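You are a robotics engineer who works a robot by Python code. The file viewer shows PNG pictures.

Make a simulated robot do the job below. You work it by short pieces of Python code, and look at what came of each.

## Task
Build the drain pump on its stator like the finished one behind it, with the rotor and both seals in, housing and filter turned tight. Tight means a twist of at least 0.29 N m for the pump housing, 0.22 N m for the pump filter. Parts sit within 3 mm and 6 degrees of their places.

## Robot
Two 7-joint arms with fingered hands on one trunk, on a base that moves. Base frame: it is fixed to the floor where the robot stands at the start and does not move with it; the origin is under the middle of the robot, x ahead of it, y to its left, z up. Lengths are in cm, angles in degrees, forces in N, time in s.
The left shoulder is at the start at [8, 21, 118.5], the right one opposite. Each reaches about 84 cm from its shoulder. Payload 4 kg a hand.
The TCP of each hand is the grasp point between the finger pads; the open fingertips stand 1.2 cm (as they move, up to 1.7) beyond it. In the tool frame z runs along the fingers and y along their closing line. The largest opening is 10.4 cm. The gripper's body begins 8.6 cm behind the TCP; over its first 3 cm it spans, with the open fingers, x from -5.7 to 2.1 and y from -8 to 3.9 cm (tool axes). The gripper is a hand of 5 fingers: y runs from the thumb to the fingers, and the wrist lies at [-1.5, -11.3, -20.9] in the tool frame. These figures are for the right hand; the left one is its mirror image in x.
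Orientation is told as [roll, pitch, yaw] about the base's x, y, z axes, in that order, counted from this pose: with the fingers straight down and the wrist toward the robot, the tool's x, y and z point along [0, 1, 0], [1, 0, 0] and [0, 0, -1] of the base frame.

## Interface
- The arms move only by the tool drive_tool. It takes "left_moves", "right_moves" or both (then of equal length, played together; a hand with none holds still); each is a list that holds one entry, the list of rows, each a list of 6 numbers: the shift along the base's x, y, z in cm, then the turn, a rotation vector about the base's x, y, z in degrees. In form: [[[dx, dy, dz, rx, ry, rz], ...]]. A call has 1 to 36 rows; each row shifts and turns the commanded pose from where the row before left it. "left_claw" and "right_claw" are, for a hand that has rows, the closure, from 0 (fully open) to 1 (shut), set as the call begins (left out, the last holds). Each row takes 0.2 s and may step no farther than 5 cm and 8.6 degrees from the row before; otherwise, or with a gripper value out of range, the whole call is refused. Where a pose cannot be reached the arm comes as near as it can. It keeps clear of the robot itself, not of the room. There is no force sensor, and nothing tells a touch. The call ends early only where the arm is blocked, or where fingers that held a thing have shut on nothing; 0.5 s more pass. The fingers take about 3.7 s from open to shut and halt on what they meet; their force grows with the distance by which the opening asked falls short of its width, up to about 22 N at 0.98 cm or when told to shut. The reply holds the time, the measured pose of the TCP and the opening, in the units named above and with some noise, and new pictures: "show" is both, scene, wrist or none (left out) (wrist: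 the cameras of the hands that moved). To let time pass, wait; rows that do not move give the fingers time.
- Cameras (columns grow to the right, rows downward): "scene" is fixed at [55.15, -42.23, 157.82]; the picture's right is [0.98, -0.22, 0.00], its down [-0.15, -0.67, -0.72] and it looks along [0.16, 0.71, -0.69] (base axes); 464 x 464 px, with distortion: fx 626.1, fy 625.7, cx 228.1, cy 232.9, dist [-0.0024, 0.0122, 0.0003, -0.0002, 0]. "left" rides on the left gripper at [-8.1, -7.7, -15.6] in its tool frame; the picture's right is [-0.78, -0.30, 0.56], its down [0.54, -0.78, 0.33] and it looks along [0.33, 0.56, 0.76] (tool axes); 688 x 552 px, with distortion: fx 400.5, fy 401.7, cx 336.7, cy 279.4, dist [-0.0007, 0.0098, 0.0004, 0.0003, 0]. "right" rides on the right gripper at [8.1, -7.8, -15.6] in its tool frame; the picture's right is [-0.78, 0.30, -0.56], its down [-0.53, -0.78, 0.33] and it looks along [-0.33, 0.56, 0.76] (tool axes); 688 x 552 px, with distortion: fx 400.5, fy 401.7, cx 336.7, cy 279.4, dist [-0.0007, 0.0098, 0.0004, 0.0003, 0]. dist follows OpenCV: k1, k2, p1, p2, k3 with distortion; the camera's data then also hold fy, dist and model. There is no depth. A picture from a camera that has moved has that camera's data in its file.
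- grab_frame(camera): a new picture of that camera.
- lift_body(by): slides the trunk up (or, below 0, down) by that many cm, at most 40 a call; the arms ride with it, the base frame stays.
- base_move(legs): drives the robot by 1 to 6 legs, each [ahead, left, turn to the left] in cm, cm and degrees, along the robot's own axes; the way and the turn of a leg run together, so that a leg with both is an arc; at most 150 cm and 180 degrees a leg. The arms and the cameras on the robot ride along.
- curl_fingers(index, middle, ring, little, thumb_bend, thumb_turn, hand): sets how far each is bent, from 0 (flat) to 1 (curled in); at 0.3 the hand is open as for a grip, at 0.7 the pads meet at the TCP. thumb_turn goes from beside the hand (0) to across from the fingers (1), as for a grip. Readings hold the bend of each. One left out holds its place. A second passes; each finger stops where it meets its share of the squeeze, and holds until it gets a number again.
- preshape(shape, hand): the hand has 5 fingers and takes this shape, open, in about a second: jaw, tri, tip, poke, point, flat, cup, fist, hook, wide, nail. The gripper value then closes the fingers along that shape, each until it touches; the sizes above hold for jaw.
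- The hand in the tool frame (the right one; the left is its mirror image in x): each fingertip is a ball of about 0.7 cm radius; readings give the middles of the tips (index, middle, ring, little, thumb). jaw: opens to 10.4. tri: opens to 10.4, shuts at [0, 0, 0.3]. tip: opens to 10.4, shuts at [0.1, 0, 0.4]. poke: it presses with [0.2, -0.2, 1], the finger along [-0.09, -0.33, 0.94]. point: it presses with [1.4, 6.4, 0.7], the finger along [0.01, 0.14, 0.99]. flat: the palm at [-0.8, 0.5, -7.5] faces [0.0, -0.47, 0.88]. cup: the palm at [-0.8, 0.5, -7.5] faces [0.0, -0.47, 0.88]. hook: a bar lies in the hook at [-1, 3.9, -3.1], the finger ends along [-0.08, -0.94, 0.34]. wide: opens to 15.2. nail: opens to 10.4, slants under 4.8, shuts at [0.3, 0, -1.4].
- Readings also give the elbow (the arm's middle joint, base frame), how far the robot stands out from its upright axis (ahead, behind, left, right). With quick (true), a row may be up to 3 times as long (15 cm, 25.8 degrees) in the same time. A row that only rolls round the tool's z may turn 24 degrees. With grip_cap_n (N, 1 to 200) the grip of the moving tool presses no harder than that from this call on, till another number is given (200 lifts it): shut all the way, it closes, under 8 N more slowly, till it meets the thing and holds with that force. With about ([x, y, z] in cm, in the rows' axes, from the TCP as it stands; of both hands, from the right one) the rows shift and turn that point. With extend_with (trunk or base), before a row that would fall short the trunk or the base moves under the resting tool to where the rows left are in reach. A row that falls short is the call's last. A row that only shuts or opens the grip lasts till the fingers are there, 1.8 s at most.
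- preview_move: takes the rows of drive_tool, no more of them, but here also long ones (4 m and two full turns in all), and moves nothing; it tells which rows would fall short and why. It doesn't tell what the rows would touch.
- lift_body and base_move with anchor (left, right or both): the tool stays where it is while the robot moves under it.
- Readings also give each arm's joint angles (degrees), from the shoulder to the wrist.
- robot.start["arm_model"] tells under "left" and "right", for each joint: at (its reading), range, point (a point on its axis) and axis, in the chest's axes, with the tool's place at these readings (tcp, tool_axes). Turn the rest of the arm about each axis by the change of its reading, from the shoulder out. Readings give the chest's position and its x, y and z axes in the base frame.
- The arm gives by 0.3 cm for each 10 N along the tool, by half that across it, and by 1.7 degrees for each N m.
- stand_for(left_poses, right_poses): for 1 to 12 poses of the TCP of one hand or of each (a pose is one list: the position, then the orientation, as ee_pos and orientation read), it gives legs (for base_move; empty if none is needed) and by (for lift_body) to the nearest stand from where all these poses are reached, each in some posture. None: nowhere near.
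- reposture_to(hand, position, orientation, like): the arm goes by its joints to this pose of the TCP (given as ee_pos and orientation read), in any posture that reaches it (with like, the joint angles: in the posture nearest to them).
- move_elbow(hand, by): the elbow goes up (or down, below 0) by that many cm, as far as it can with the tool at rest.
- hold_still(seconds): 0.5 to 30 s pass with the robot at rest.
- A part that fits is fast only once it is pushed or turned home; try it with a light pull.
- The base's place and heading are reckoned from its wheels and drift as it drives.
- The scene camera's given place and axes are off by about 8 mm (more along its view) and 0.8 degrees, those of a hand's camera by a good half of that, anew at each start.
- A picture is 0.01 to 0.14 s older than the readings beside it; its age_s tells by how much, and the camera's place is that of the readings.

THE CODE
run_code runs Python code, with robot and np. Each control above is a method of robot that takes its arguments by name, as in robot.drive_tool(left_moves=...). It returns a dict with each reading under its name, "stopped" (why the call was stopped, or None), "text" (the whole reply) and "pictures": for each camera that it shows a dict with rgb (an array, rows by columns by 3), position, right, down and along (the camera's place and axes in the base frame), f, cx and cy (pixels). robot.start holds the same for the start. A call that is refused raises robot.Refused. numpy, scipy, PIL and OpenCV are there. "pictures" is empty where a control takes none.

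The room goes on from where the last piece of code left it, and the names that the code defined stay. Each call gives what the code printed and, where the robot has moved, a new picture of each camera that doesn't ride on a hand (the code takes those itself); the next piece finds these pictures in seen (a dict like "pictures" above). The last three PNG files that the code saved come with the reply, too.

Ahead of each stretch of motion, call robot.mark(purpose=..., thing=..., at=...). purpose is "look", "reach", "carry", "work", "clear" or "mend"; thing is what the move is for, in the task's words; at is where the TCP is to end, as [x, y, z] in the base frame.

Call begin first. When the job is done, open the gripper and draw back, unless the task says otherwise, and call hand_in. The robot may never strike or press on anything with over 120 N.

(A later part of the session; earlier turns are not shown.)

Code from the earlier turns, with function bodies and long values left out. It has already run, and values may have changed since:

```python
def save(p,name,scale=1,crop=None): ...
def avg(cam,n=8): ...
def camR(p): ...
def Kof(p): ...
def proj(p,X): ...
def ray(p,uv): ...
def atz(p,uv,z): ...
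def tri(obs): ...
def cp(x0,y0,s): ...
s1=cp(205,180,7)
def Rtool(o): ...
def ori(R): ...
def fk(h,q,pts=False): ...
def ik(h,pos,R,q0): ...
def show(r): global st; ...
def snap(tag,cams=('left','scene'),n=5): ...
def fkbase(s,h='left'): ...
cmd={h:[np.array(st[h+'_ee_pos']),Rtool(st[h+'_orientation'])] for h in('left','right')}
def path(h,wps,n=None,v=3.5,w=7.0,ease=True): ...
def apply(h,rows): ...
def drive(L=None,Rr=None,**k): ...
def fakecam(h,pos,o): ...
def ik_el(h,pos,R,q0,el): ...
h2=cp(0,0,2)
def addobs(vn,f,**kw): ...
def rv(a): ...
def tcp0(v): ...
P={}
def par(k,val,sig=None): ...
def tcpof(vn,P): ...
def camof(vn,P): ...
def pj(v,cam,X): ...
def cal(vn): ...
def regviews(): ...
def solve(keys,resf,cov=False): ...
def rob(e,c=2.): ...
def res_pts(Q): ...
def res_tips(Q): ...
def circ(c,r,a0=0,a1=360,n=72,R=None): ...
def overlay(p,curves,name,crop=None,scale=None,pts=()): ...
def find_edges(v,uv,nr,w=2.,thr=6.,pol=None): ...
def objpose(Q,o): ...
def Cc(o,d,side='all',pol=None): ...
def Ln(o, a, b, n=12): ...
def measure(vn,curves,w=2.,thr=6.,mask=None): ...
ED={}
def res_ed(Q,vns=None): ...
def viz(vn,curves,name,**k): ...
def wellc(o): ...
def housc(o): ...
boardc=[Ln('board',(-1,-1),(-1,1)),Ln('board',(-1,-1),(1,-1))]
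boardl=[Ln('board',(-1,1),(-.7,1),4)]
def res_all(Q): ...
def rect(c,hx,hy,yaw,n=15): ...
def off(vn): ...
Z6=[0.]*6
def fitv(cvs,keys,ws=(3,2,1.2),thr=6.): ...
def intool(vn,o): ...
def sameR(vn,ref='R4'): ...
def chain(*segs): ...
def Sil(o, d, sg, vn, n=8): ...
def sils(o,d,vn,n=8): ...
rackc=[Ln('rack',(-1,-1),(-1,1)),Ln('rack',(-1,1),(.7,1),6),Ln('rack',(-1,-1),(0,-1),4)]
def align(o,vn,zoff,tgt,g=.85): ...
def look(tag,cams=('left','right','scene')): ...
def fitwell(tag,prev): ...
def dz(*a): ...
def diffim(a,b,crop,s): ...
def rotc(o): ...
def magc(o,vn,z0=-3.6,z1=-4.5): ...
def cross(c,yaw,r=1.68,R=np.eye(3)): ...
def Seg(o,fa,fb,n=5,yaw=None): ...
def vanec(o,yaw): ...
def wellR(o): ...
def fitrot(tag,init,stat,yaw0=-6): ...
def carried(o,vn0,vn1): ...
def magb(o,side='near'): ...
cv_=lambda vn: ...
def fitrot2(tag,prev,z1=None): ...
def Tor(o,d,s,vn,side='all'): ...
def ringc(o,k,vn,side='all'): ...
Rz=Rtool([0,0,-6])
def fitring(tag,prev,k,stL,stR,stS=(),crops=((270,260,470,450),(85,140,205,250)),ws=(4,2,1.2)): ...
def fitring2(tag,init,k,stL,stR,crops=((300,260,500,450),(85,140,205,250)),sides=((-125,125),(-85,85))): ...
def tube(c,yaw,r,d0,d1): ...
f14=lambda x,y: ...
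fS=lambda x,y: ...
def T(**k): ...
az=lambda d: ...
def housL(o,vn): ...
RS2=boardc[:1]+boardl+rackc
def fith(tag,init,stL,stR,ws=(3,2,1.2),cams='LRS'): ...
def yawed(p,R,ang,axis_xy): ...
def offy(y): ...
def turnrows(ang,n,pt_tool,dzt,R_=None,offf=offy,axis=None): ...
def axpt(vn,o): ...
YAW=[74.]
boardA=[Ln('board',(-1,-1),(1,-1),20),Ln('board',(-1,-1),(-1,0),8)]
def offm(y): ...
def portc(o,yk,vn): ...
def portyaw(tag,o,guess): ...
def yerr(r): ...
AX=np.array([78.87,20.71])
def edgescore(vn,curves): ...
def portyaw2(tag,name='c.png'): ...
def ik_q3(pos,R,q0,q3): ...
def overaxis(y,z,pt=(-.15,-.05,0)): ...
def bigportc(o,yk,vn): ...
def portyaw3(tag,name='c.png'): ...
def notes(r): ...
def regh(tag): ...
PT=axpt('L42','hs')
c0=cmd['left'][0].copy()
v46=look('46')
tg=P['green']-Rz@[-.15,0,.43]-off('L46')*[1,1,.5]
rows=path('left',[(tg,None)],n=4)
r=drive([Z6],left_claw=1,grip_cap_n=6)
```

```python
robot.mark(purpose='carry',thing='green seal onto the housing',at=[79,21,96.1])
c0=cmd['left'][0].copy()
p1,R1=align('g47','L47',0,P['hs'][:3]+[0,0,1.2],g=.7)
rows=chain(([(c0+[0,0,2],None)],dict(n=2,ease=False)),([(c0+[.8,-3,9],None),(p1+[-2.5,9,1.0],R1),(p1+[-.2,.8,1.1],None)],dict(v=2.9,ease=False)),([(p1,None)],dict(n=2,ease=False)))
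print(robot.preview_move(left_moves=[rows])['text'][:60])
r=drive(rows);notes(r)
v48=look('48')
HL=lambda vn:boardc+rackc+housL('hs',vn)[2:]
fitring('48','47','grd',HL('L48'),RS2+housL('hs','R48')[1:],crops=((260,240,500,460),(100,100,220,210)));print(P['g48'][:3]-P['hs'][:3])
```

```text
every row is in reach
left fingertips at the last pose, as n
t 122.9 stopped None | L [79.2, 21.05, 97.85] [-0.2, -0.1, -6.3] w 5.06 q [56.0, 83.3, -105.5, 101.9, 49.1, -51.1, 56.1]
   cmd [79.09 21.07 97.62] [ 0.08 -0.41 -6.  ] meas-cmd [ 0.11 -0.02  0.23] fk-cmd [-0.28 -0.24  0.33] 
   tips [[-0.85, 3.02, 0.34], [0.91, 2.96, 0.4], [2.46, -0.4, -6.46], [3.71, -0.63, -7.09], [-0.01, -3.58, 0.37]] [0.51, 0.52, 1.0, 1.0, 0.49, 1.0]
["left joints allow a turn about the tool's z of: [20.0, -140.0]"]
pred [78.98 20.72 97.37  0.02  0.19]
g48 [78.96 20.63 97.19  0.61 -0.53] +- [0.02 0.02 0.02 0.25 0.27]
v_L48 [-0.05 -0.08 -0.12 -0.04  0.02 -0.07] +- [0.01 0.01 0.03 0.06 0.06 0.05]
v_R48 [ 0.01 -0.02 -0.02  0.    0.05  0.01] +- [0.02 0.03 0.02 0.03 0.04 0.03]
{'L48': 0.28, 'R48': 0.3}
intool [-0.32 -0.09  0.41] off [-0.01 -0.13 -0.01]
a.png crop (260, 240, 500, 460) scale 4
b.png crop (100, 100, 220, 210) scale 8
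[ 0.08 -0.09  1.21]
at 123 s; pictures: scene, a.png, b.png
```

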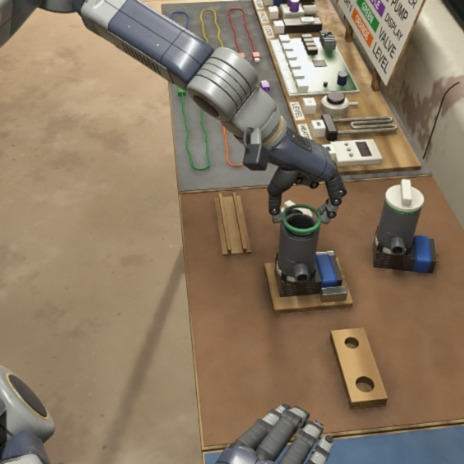

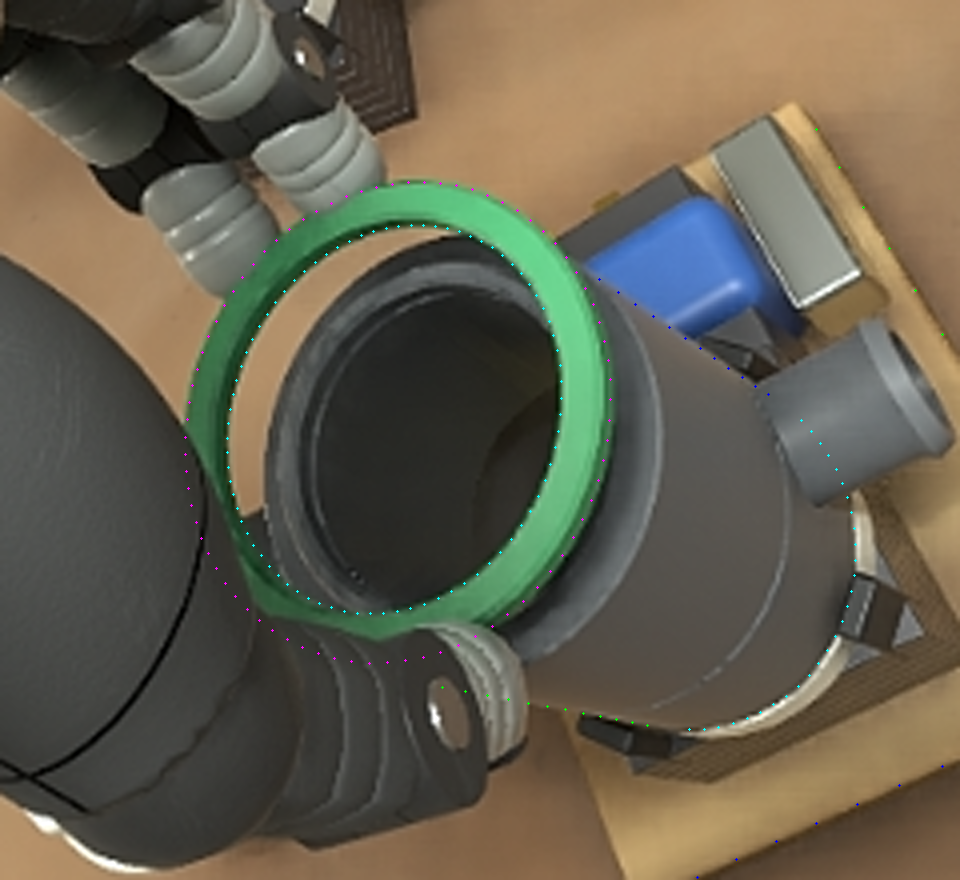

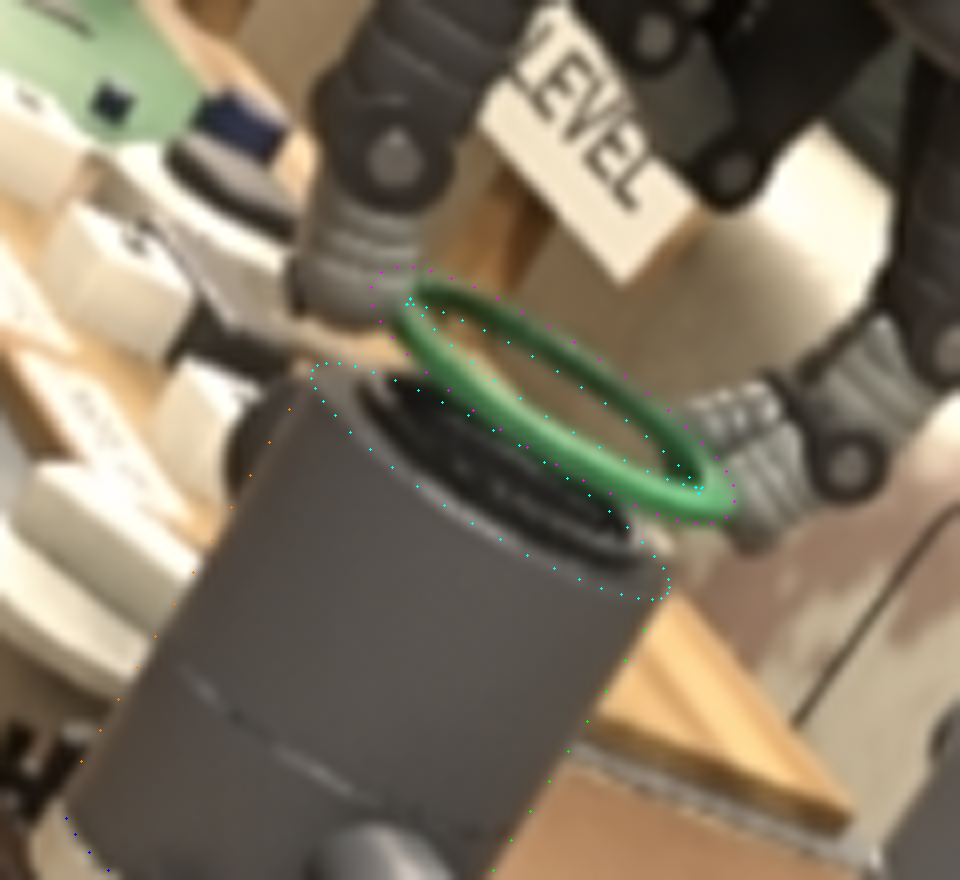

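```python
p1,R1=align('g48','L48',0,P['hs'][:3]+[0,-.01,.5],g=.7)
r=drive(chain(([(p1,R1)],dict(n=2,ease=False)),([(p1-[0,0,.78],None)],dict(n=3,ease=False))))
v49=look('49')
fitring('49','48','grd',HL('L49'),RS2+housL('hs','R49')[2:],crops=((260,240,500,460),(100,100,220,210)));print(P['g49'][:3]-P['hs'][:3])
```

```text
t 124.2 stopped None | L [79.06, 21.03, 96.31] [-0.9, 0.1, -6.0] w 5.02 q [56.4, 81.1, -106.7, 101.0, 47.0, -50.0, 56.4]
   cmd [79.02 21.15 96.12] [-0.39 -0.09 -6.  ] meas-cmd [ 0.04 -0.12  0.19] fk-cmd [-0.34 -0.24  0.39] 
   tips [[-0.85, 3.02, 0.34], [0.87, 3.07, 0.38], [2.46, -0.4, -6.46], [3.71, -0.63, -7.09], [0.08, -3.55, 0.3]] [0.51, 0.52, 1.0, 1.0, 0.49, 1.0]
pred [78.86 20.71 95.92  0.11 -0.3 ]
g49 [78.89 20.79 95.82 -0.02 -0.27] +- [0.02 0.01 0.02 0.3  0.31]
v_L49 [ 0.01  0.04 -0.13 -0.03 -0.01 -0.08] +- [0.01 0.01 0.03 0.06 0.06 0.05]
v_R49 [ 0.01 -0.02 -0.03 -0.    0.04  0.01] +- [0.03 0.03 0.02 0.04 0.04 0.03]
{'L49': 0.29, 'R49': 0.22}
intool [-0.28 -0.08  0.39] off [-0.02 -0.09  0.08]
a.png crop (260, 240, 500, 460) scale 4
b.png crop (100, 100, 220, 210) scale 8
[ 0.01  0.07 -0.16]
at 124 s; pictures: scene, a.png, b.png
```

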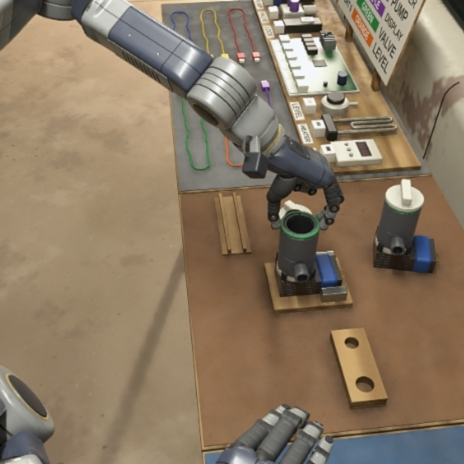

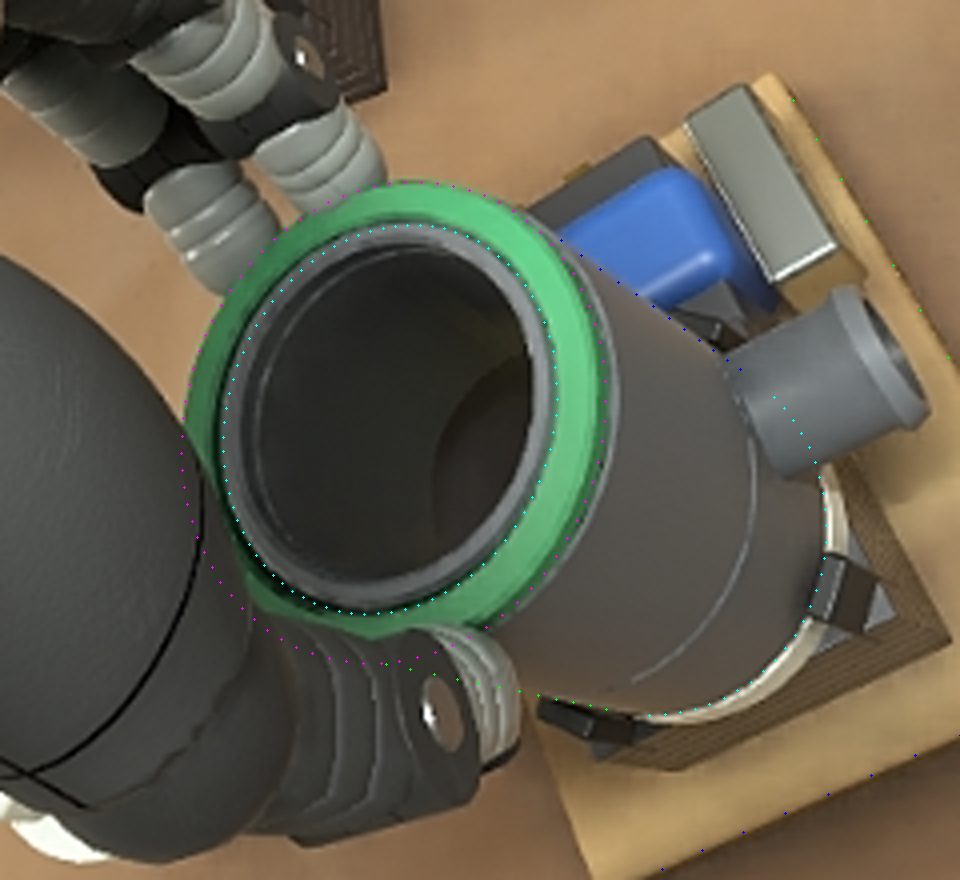

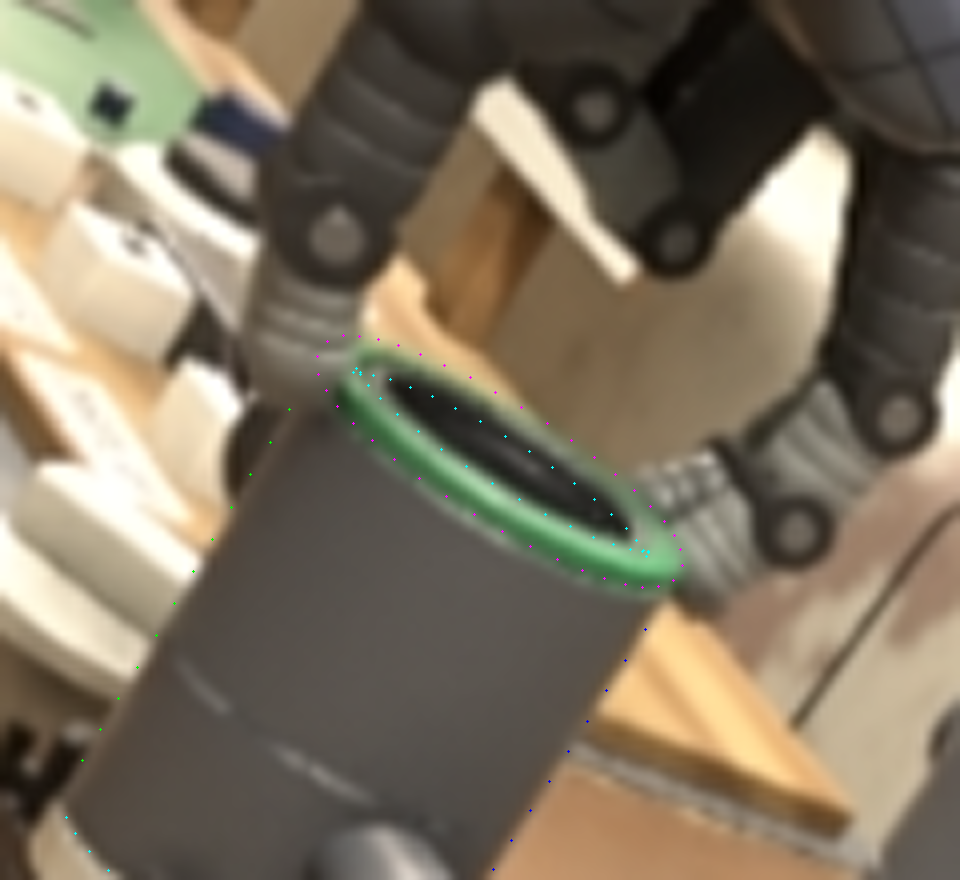

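```python
par('fil',np.r_[P['p_fil_bar'][:2],86.8]);par('fd',[2.9,.45,1.9,4.8],[.3,.2,.3,.3]);par('bar',[2.35,.65,1.45],[.2,.2,.3]);par('fy',[122.])
def filc(o): return [Cc(o,lambda Q:(Q['fd'][0],0),'far'),Cc(o,lambda Q:(Q['fd'][0],-Q['fd'][1]),'near')]
def filtop(o): return [Cc(o,lambda Q:(Q['fd'][0],0),'near')]
def baskc(o,vn,z0=-2.5,z1=-4.2): return sils(o,lambda Q:(Q['fd'][2],z0,z1),vn,8)
def barc(o,yk): return [Seg(o,lambda Q,s=s:[-1.9,s*Q['bar'][1],Q['bar'][2]],lambda Q,s=s:[1.9,s*Q['bar'][1],Q['bar'][2]],12,yk) for s in(1,-1)]
vs=['L0','L1','L2','L26','L27','L34','L46','L47','S0','R3']
for w in(4,2.5,1.5):
    for vn in vs:ED[vn]=[e for e in ED[vn] if e[0]['name']!='fil']+measure(vn,filc('fil')+(baskc('fil',vn,-3.6,-4.3) if vn in('L46','L47','S0','L0') else []),w)
    sd=solve(['fil','fd'],lambda Q:res_ed(Q,vs),True)
print(P['fil'],P['fd'],sd)
e1=T(L46=h2(742,281),L26=h2(686,463),S0=s1(575,152));e2=T(L46=h2(825,133),L26=h2(772,478),S0=s1(702,254));print(az(e1-e2),(e1+e2)/2)
P['fy'][0]=az(e1-e2)
for vn,nm in(('L47','a.png'),('L34','b.png'),('R3','c.png')):viz(vn,filc('fil')+baskc('fil',vn)+barc('fil','fy')+[Cc('fil',lambda Q:(Q['fd'][2],-Q['fd'][3]),'near')],nm)
```

```text
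[82.59 32.53 86.64] [2.87 0.59 1.9  4.8 ] {'fil': array([0.01, 0.  , 0.01]), 'fd': array([0.01, 0.02, 0.01, 0.3 ])}
[81.58 34.57 88.04] [[-0.1, 0.2], [-0.8, -0.1], [0.3, 0.3]]
[83.58 30.46 88.09] [[0.8, 1.1], [-0.6, 0.9], [0.7, -0.4]]
116.01662054751496 [82.58 32.51 88.07]
a.png crop (314, 5, 460, 177) scale 5
b.png crop (355, 157, 464, 268) scale 9
c.png crop (71, 144, 149, 224) scale 12
at 124 s; pictures: a.png, b.png, c.png
```

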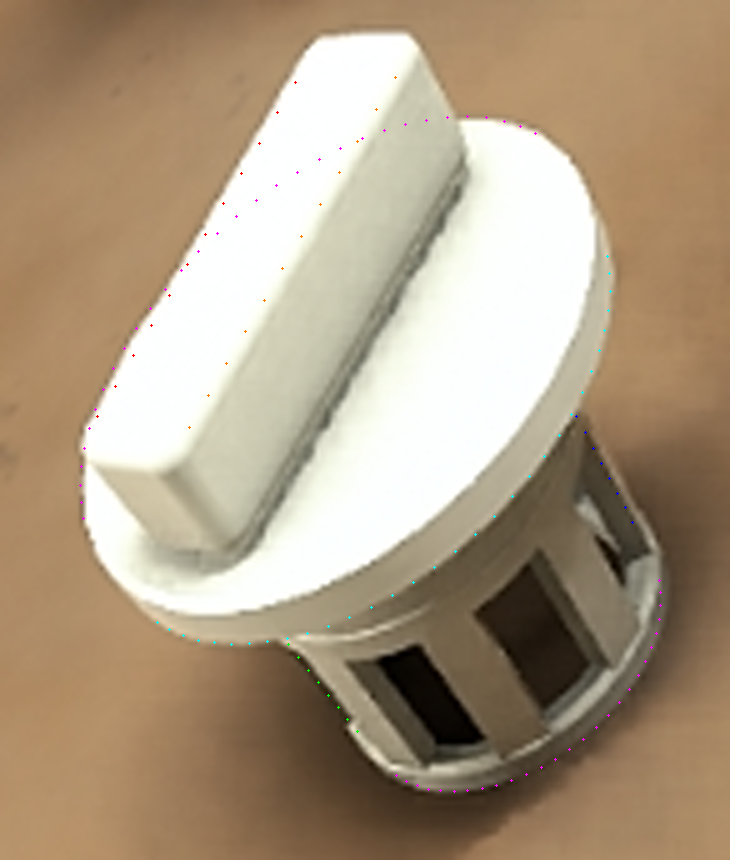

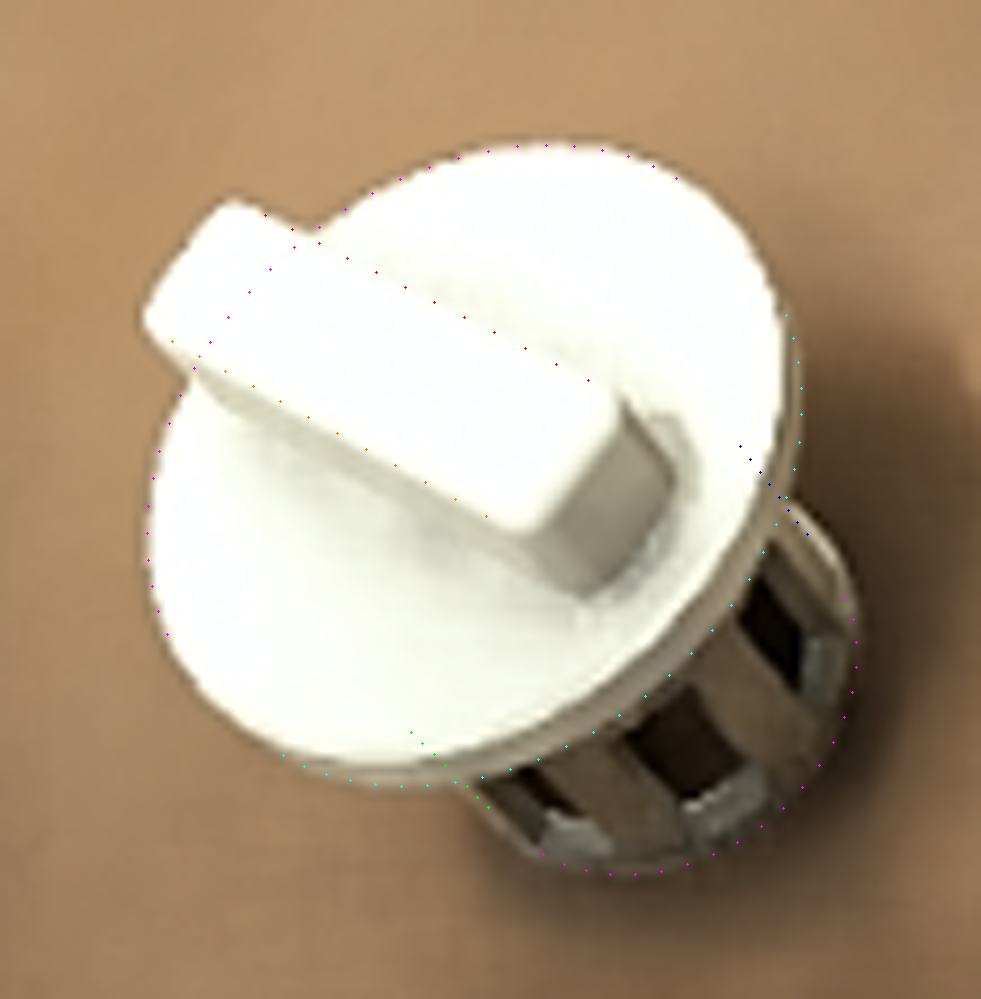

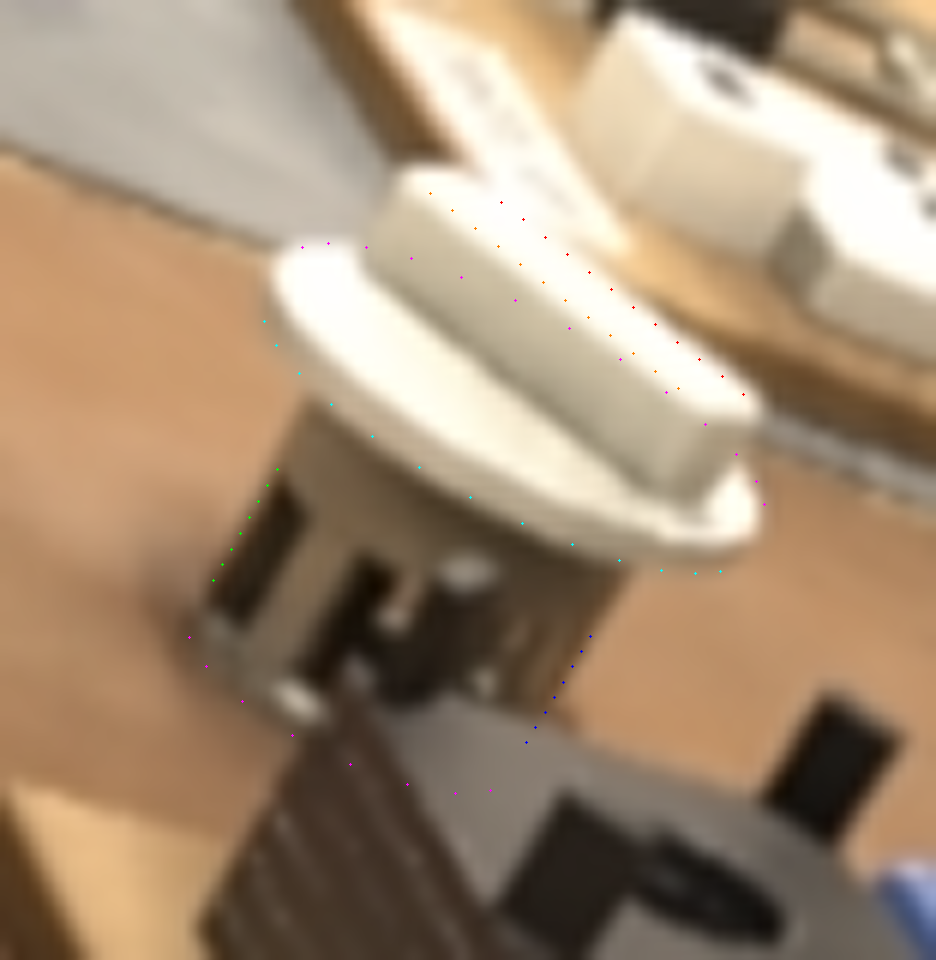

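```python
robot.mark(purpose='reach',thing='pump filter',at=[82.5,32.7,86.75])
c0=cmd['left'][0].copy();RF=Rtool([0,0,45])
tgF=P['fil']-[0,0,.27]-RF@[-.2,-.1,.37]-offy(45)-[0,0,-.03]
rows=[Z6]+chain(([(c0+[0,0,3],None)],dict(n=2,ease=False)),([(np.r_[tgF[:2]+[0,-.5],98],RF)],dict(n=7,ease=False)),([(tgF+[0,0,4],None)],dict(n=4)))
print(robot.preview_move(left_moves=[rows])['text'][:60])
r=drive(rows,left_claw=.26);notes(r);YAW[0]=45.
v50=look('50');save(v50['left'],'a.png',2);save(v50['right'],'b.png',5,(60,60,280,270));save(v50['scene'],'c.png',5,(220,130,400,310))
```

```text
every row is in reach
left fingertips at the last pose, as n
t 128.2 stopped None | L [82.55, 32.8, 90.83] [-0.5, 0.2, 44.9] w 7.89 q [51.2, 73.4, -106.2, 83.2, 35.7, -70.8, 94.4]
   cmd [82.54 32.87 90.77] [ 0.  0. 45.] meas-cmd [ 0.01 -0.07  0.06] fk-cmd [-0.33 -0.22  0.34] 
   tips [[-0.95, 4.61, 0.41], [0.87, 4.57, 0.38], [2.46, -0.69, -5.54], [3.65, -0.82, -6.19], [0.03, -4.68, 0.31]] [0.4, 0.4, 0.95, 0.96, 0.39, 0.99]
["left joints allow a turn about the tool's z of: [50.0, -110.0]"]
at 128 s; pictures: scene, a.png, b.png, c.png
```

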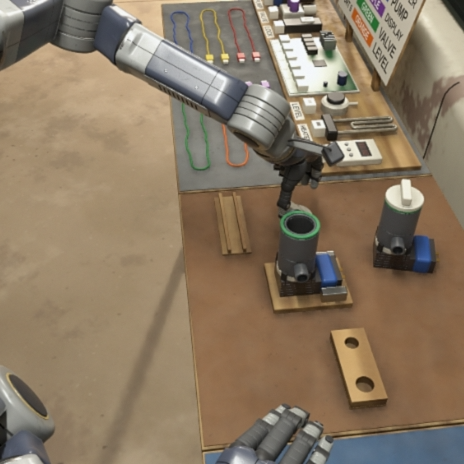

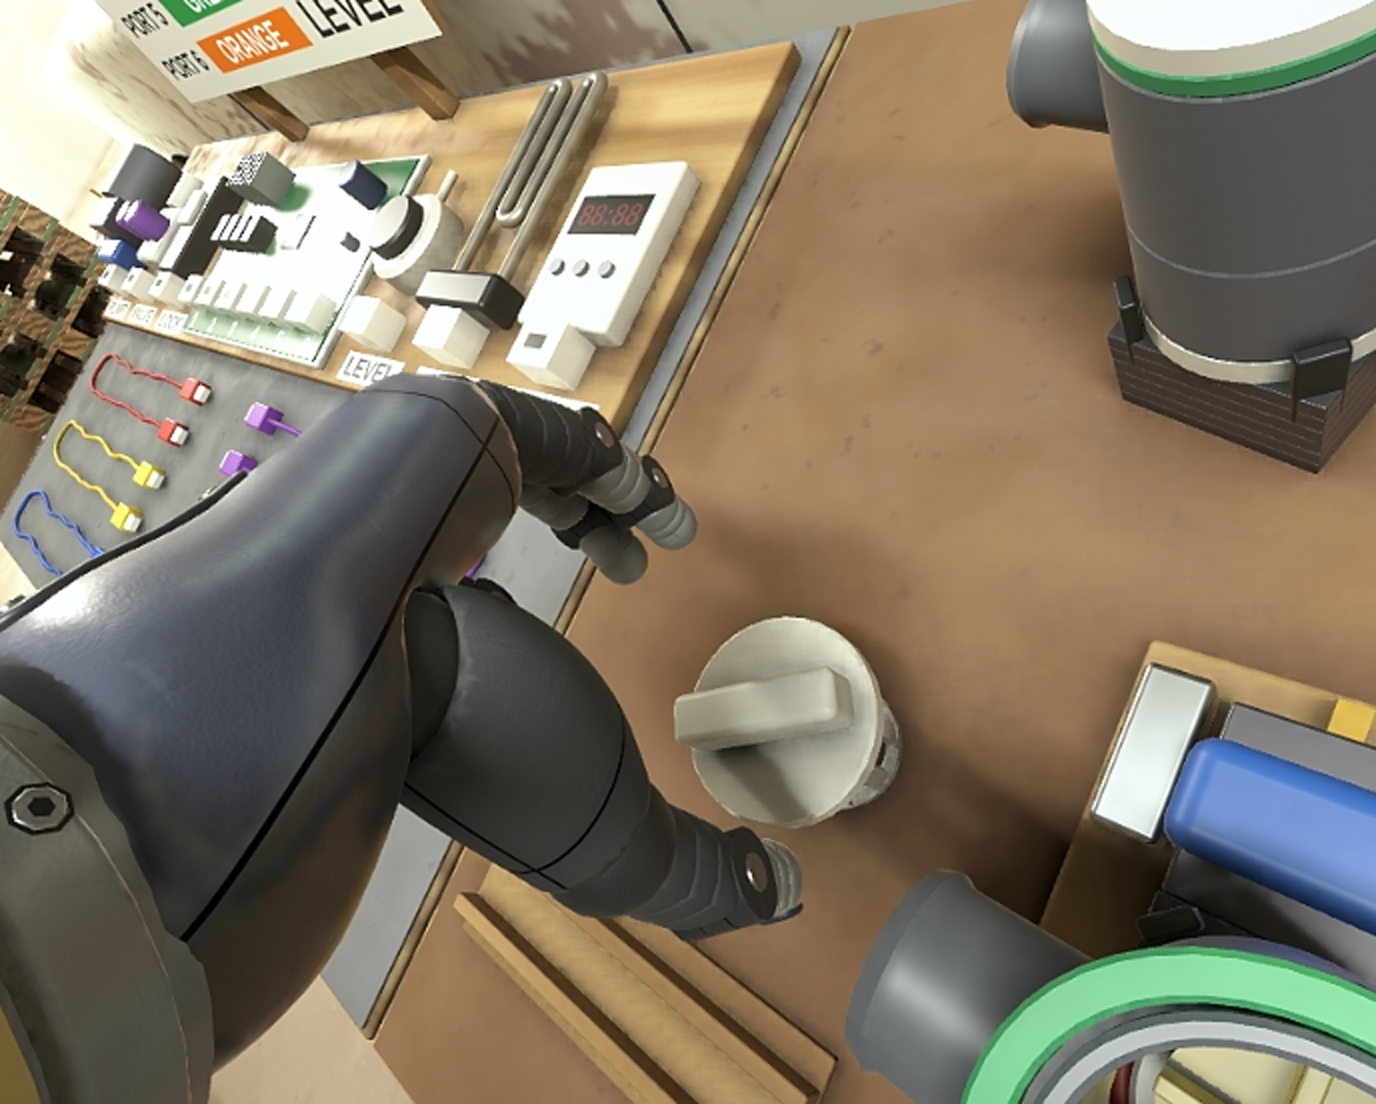

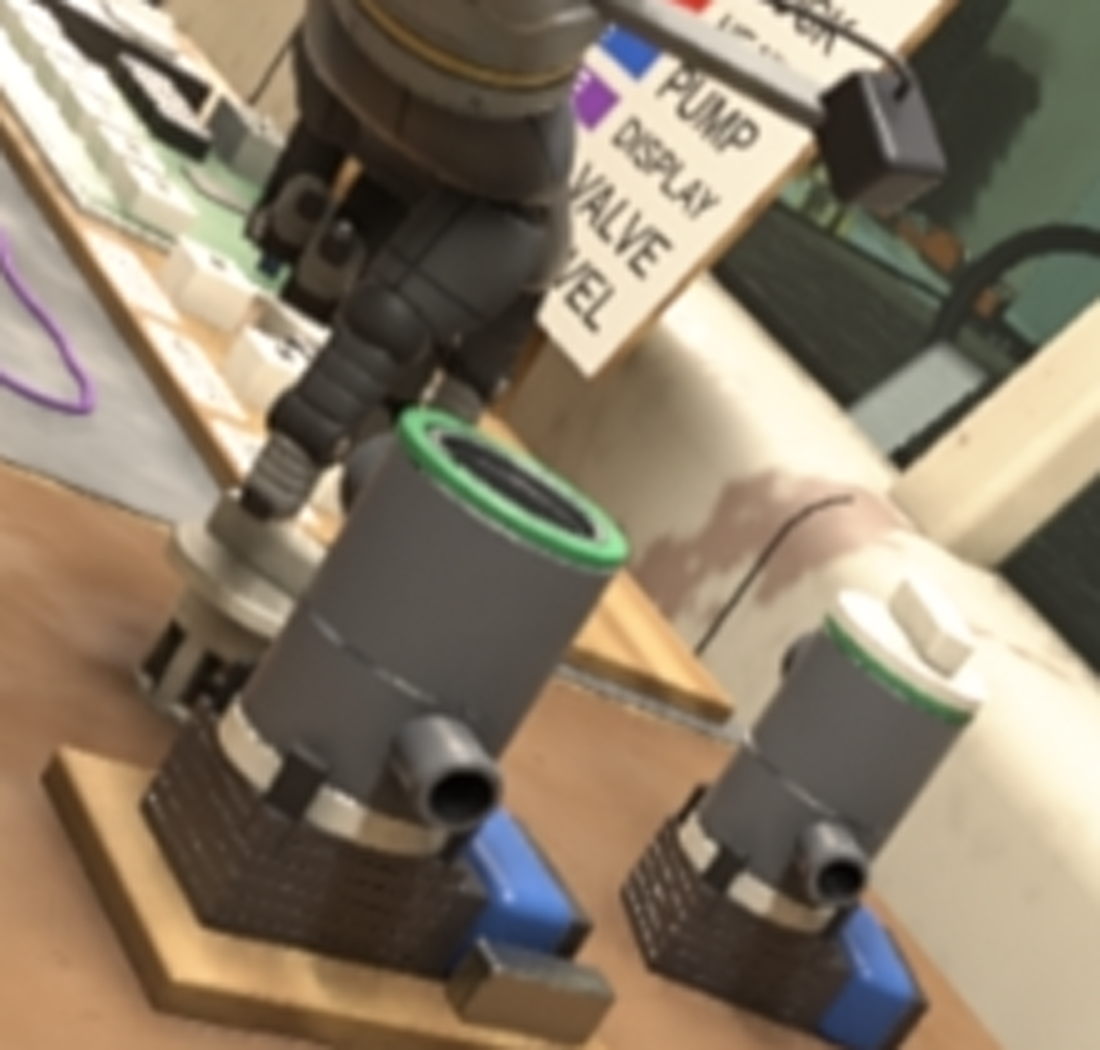

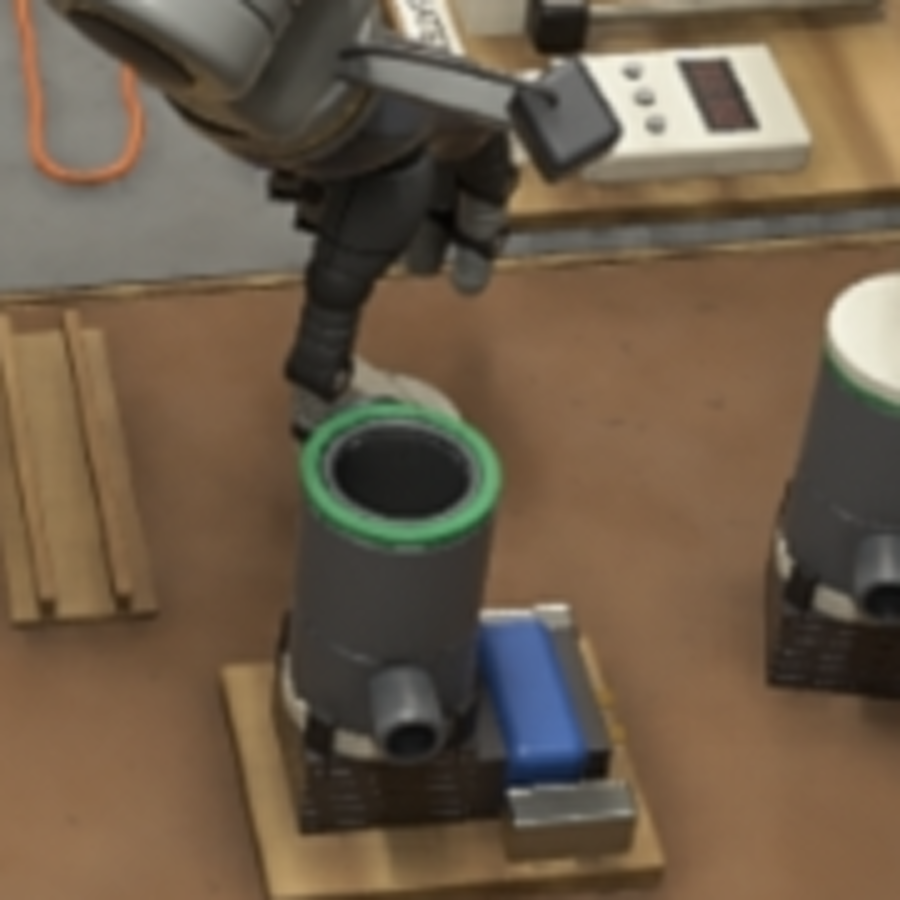

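```python
P['fd'][1]=.53;P['fd'][3]=4.7;P['bar'][1]=.68
def capc(o): return [Cc(o,lambda Q:(Q['fd'][0],0)),Cc(o,lambda Q:(Q['fd'][0],-Q['fd'][1]),'near')]
stF=[Ln('board',(0,1),(1,1),12),Ln('board',(1,0),(1,1),8)]
fitv({'L50':capc('fil')+stF},[],thr=4);print(off('L50'))
tg=P['fil']-[0,0,.25]-RF@[-.2,-.1,.37]-off('L50');print(tg-cmd['left'][0])
r=drive(path('left',[(tg,None)],n=5));notes(r)
r=drive([Z6],left_claw=1,grip_cap_n=13)
v51=look('51')
def fitf(tag,init,yaw,stL,stR,bask=None,cams='LRS',ws=(4,2,1.2)):
    o='f'+tag;yk='fy'+tag;par(o,init);par(yk,[yaw]);print('pred',P[o],yaw)
    B=lambda vn:(baskc(o,vn,*bask) if bask else [])
    cv={'L'+tag:capc(o)+barc(o,yk)+stL,'R'+tag:capc(o)[1:]+filtop(o)+B('R'+tag)+stR,'S'+tag:capc(o)+barc(o,yk)}
    fitv({k:v for k,v in cv.items() if k[0] in cams},[o,yk],ws=ws,thr=3)
    c,Ro=objpose(P,o);print('intool',intool('L'+tag,o),'off',off('L'+tag),'cap rel housing',c-P['hs'][:3],'bottom',c+Ro@[0,0,-4.6]-P['hs'][:3],'bar-hand',(P[yk][0]-ori(tcpof('L'+tag,P)[1])[2])%180)
    viz('L'+tag,cv['L'+tag],'a.png',crop=(240,230,500,470));viz('R'+tag,cv['R'+tag][:4],'b.png',crop=(90,60,240,200))
fitf('51',np.r_[P['fil'],0,0],116,stF,RS2,cams='L')
```

```text
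v_L50 [-0.01  0.05 -0.12  0.03 -0.01  0.03] +- [0.01 0.01 0.03 0.07 0.07 0.06]
{'L50': 0.25}
[-0.01 -0.08 -0.15]
[-0.02 -0.05 -3.86]
t 129.5 stopped None | L [82.51, 32.56, 86.87] [-0.5, 0.2, 44.8] w 7.89 q [49.9, 69.4, -109.0, 78.8, 32.1, -67.0, 96.5]
   cmd [82.53 32.82 86.91] [ 0.  0. 45.] meas-cmd [-0.02 -0.26 -0.04] fk-cmd [-0.36 -0.29  0.29] 
   tips [[-0.95, 4.61, 0.41], [0.87, 4.57, 0.38], [2.46, -0.69, -5.54], [3.65, -0.82, -6.19], [0.03, -4.68, 0.31]] [0.4, 0.4, 0.95, 0.96, 0.39, 0.99]
["left joints allow a turn about the tool's z of: [50.0, -100.0]"]
t 131.4 stopped None | L [82.52, 32.57, 86.9] [-0.5, 0.2, 44.9] w 4.95 q [49.9, 69.5, -109.0, 78.8, 32.2, -67.0, 96.5]
   cmd [82.53 32.82 86.91] [ 0.  0. 45.] meas-cmd [-0.01 -0.25 -0.01] fk-cmd [-0.34 -0.26  0.34] 
   tips [[-0.91, 3.13, 0.39], [0.92, 2.95, 0.34], [2.54, -0.73, -6.04], [3.63, -0.72, -6.66], [-0.04, -3.48, 0.21]] [0.52, 0.53, 0.98, 1.0, 0.5, 1.0]
pred [82.59 32.53 86.64  0.    0.  ] 116
f51 [82.65 32.95 85.74  5.51 -0.93] +- [0.03 0.04 0.1  0.57 0.46]
fy51 [118.24] +- [0.49]
v_L51 [-0.05  0.02 -0.01  0.    0.   -0.01] +- [0.03 0.02 0.08 0.07 0.07 0.07]
{'L51': 0.36}
intool [0.1  0.41 1.14] off [-0.1  -0.23 -0.03] cap rel housing [  3.77  12.23 -10.24] bottom [  3.85  12.67 -14.82] bar-hand 73.3877891358785
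a.png crop (240, 230, 500, 470) scale 3
b.png crop (90, 60, 240, 200) scale 6
at 131 s; pictures: scene, a.png, b.png
```

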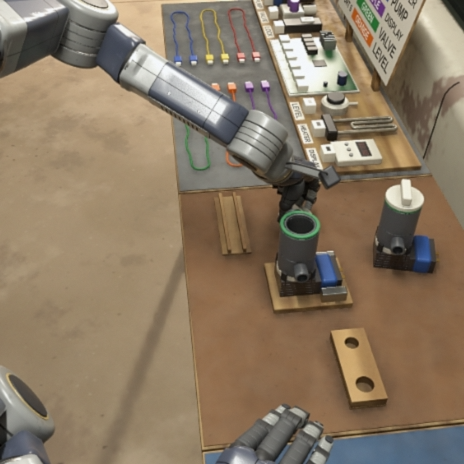

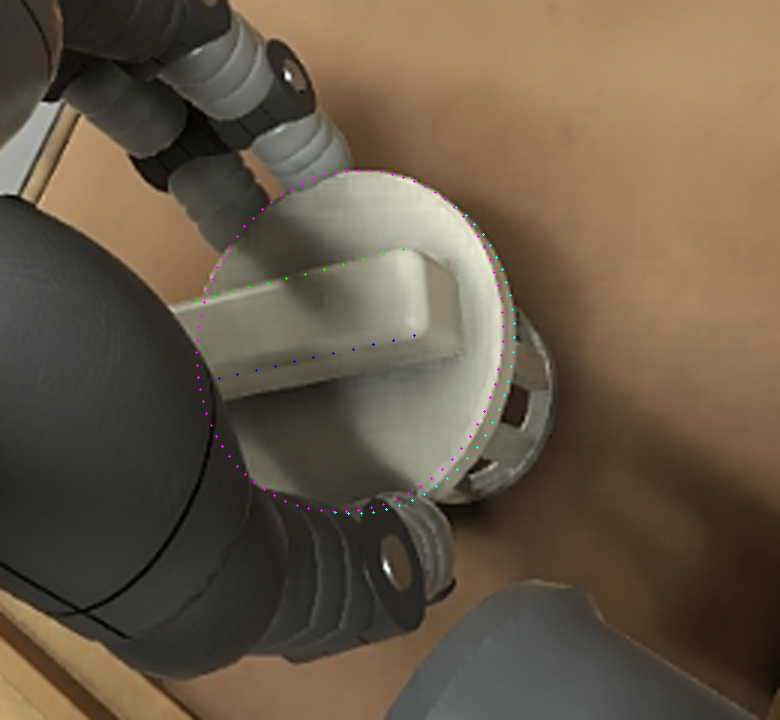

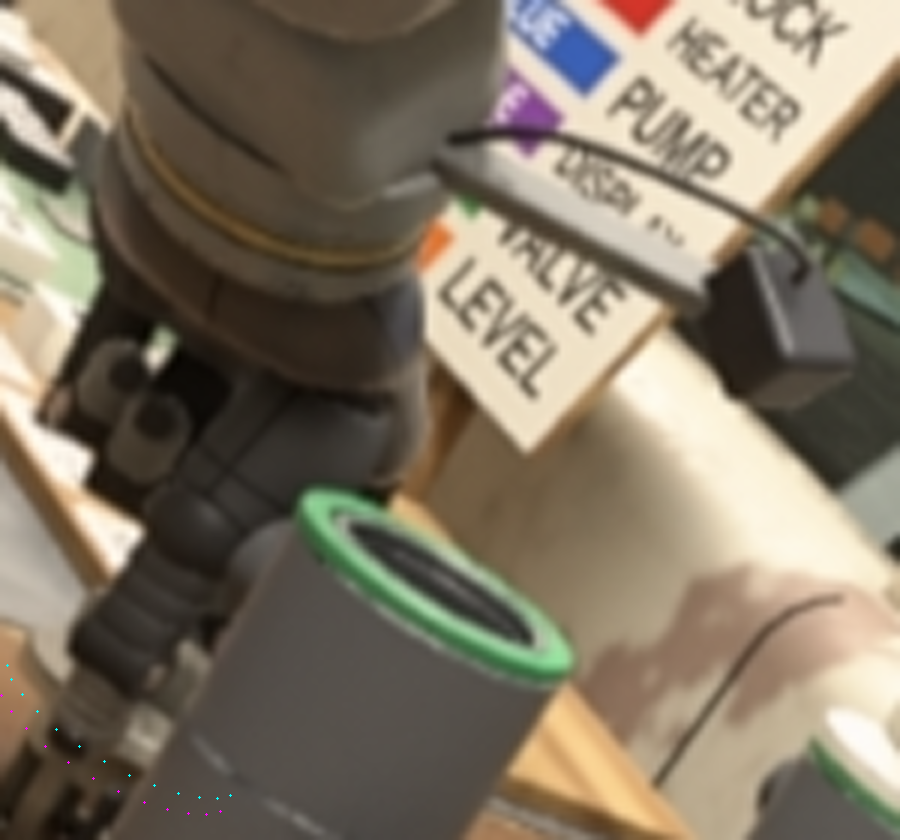

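```python
def basb(o):return [Cc(o,lambda Q:(Q['fd'][2]+.03,-Q['fd'][3]),(-60,60))]
par('f51',np.r_[P['fil'],0,0],[1,1,.02,.5,.5]);par('fy51',[116.])
fitv({'L51':filc('f51')+basb('f51')+barc('f51','fy51')+stF},['f51','fy51'],ws=(4,2,1.2),thr=4);print(intool('L51','f51'))
robot.mark(purpose='carry',thing='pump filter into the housing',at=[78.9,20.9,97])
c0=cmd['left'][0].copy()
p1,R1=align('f51','L51',-4.7,P['hs'][:3]+[0,0,1.0],g=.7)
dy=98.9-P['fy51'][0];p1,R1=yawed(p1,R1,dy,AX-off('L51')[:2]);YAW[0]+=dy
rows=chain(([(c0+[0,0,2],None)],dict(n=2,ease=False)),([(c0+[0,0,12.5],None),(np.r_[c0[:2]+[-.8,-2.5],p1[2]+.9],None),(p1+[.2,.6,1.0],R1)],dict(v=2.8,ease=False)),([(p1,None)],dict(n=2,ease=False)))
print(robot.preview_move(left_moves=[rows])['text'][:60])
r=drive(rows);notes(r)
v52=look('52')
par('gs',P['g49'])
def fitf(tag,init,yaw,stL,stR,bask=None,cams='LRS',ws=(4,2,1.2),bb=False):
    o='f'+tag;yk='fy'+tag;par(o,init,[1,1,.15,3,3]);par(yk,[yaw]);print('pred',P[o],yaw)
    B=lambda vn:(baskc(o,vn,*bask) if bask else [])+(basb(o) if bb else [])
    cv={'L'+tag:filc(o)+barc(o,yk)+(basb(o) if bb else [])+stL,'R'+tag:filc(o)[1:]+filtop(o)+B('R'+tag)+stR,'S'+tag:filc(o)+barc(o,yk)+B('S'+tag)}
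    fitv({k:v for k,v in cv.items() if k[0] in cams},[o,yk],ws=ws,thr=3)
    c,Ro=objpose(P,o);print('intool',intool('L'+tag,o),'off',off('L'+tag),'cap rel housing',c-P['hs'][:3],'bottom',c+Ro@[0,0,-4.6]-P['hs'][:3],'bar-hand',(P[yk][0]-ori(tcpof('L'+tag,P)[1])[2])%180)
    viz('L'+tag,cv['L'+tag],'a.png',crop=(240,230,540,480));viz('R'+tag,cv['R'+tag],'b.png',crop=(110,70,240,200));viz('S'+tag,cv['S'+tag],'c.png',crop=(255,155,350,260))
stL=lambda vn:boardA+rackc+housL('hs',vn)[2:]
stR=lambda vn:RS2+housL('hs',vn)[2:]
fitf('52',carried('f51','L51','L52'),98.9,stL('L52'),stR('R52'),bask=(-1.5,-4.3),bb=True)
```

```text
f51 [82.44 32.66 86.63 -0.82  0.2 ] +- [0.03 0.02 0.02 0.16 0.22]
fy51 [113.67] +- [0.71]
v_L51 [-0.09 -0.    0.13  0.02  0.   -0.01] +- [0.03 0.01 0.04 0.07 0.07 0.07]
{'L51': 0.32}
[0.03 0.1  0.39]
every row is in reach
left fingertips at the last pose, as n
t 134.7 stopped None | L [78.81, 20.72, 102.12] [-0.1, -0.3, 30.4] w 4.86 q [43.9, 84.7, -97.5, 103.1, 45.5, -85.2, 94.0]
   cmd [ 78.95  20.91 101.96] [ 0.31 -0.51 30.23] meas-cmd [-0.14 -0.19  0.16] fk-cmd [-0.3  -0.23  0.2 ] 
   tips [[-0.86, 2.93, 0.46], [0.84, 2.97, 0.4], [2.58, -0.53, -6.47], [3.77, -0.57, -7.16], [-0.04, -3.48, 0.21]] [0.52, 0.53, 1.0, 1.0, 0.5, 1.0]
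["left joints allow a turn about the tool's z of: [220.0, -110.0]"]
pred [ 78.89  20.76 101.7   -0.18   0.1 ] 98.9
f52 [ 78.98  20.78 101.61  -1.92   0.61] +- [0.02 0.02 0.02 0.16 0.19]
fy52 [98.04] +- [0.61]
v_L52 [ 0.1   0.03 -0.05 -0.    0.04 -0.04] +- [0.01 0.02 0.03 0.06 0.05 0.06]
v_R52 [-0.01 -0.02 -0.02  0.02  0.04  0.01] +- [0.02 0.03 0.02 0.04 0.04 0.03]
{'L52': 0.26, 'R52': 0.33, 'S52': 0.4}
intool [0.02 0.09 0.43] off [-0.04 -0.2   0.08] cap rel housing [0.1  0.06 5.63] bottom [ 0.05 -0.09  1.04] bar-hand 67.79508124035974
a.png crop (240, 230, 540, 480) scale 3
b.png crop (110, 70, 240, 200) scale 7
c.png crop (255, 155, 350, 260) scale 9
at 135 s; pictures: scene, a.png, b.png, c.png
```

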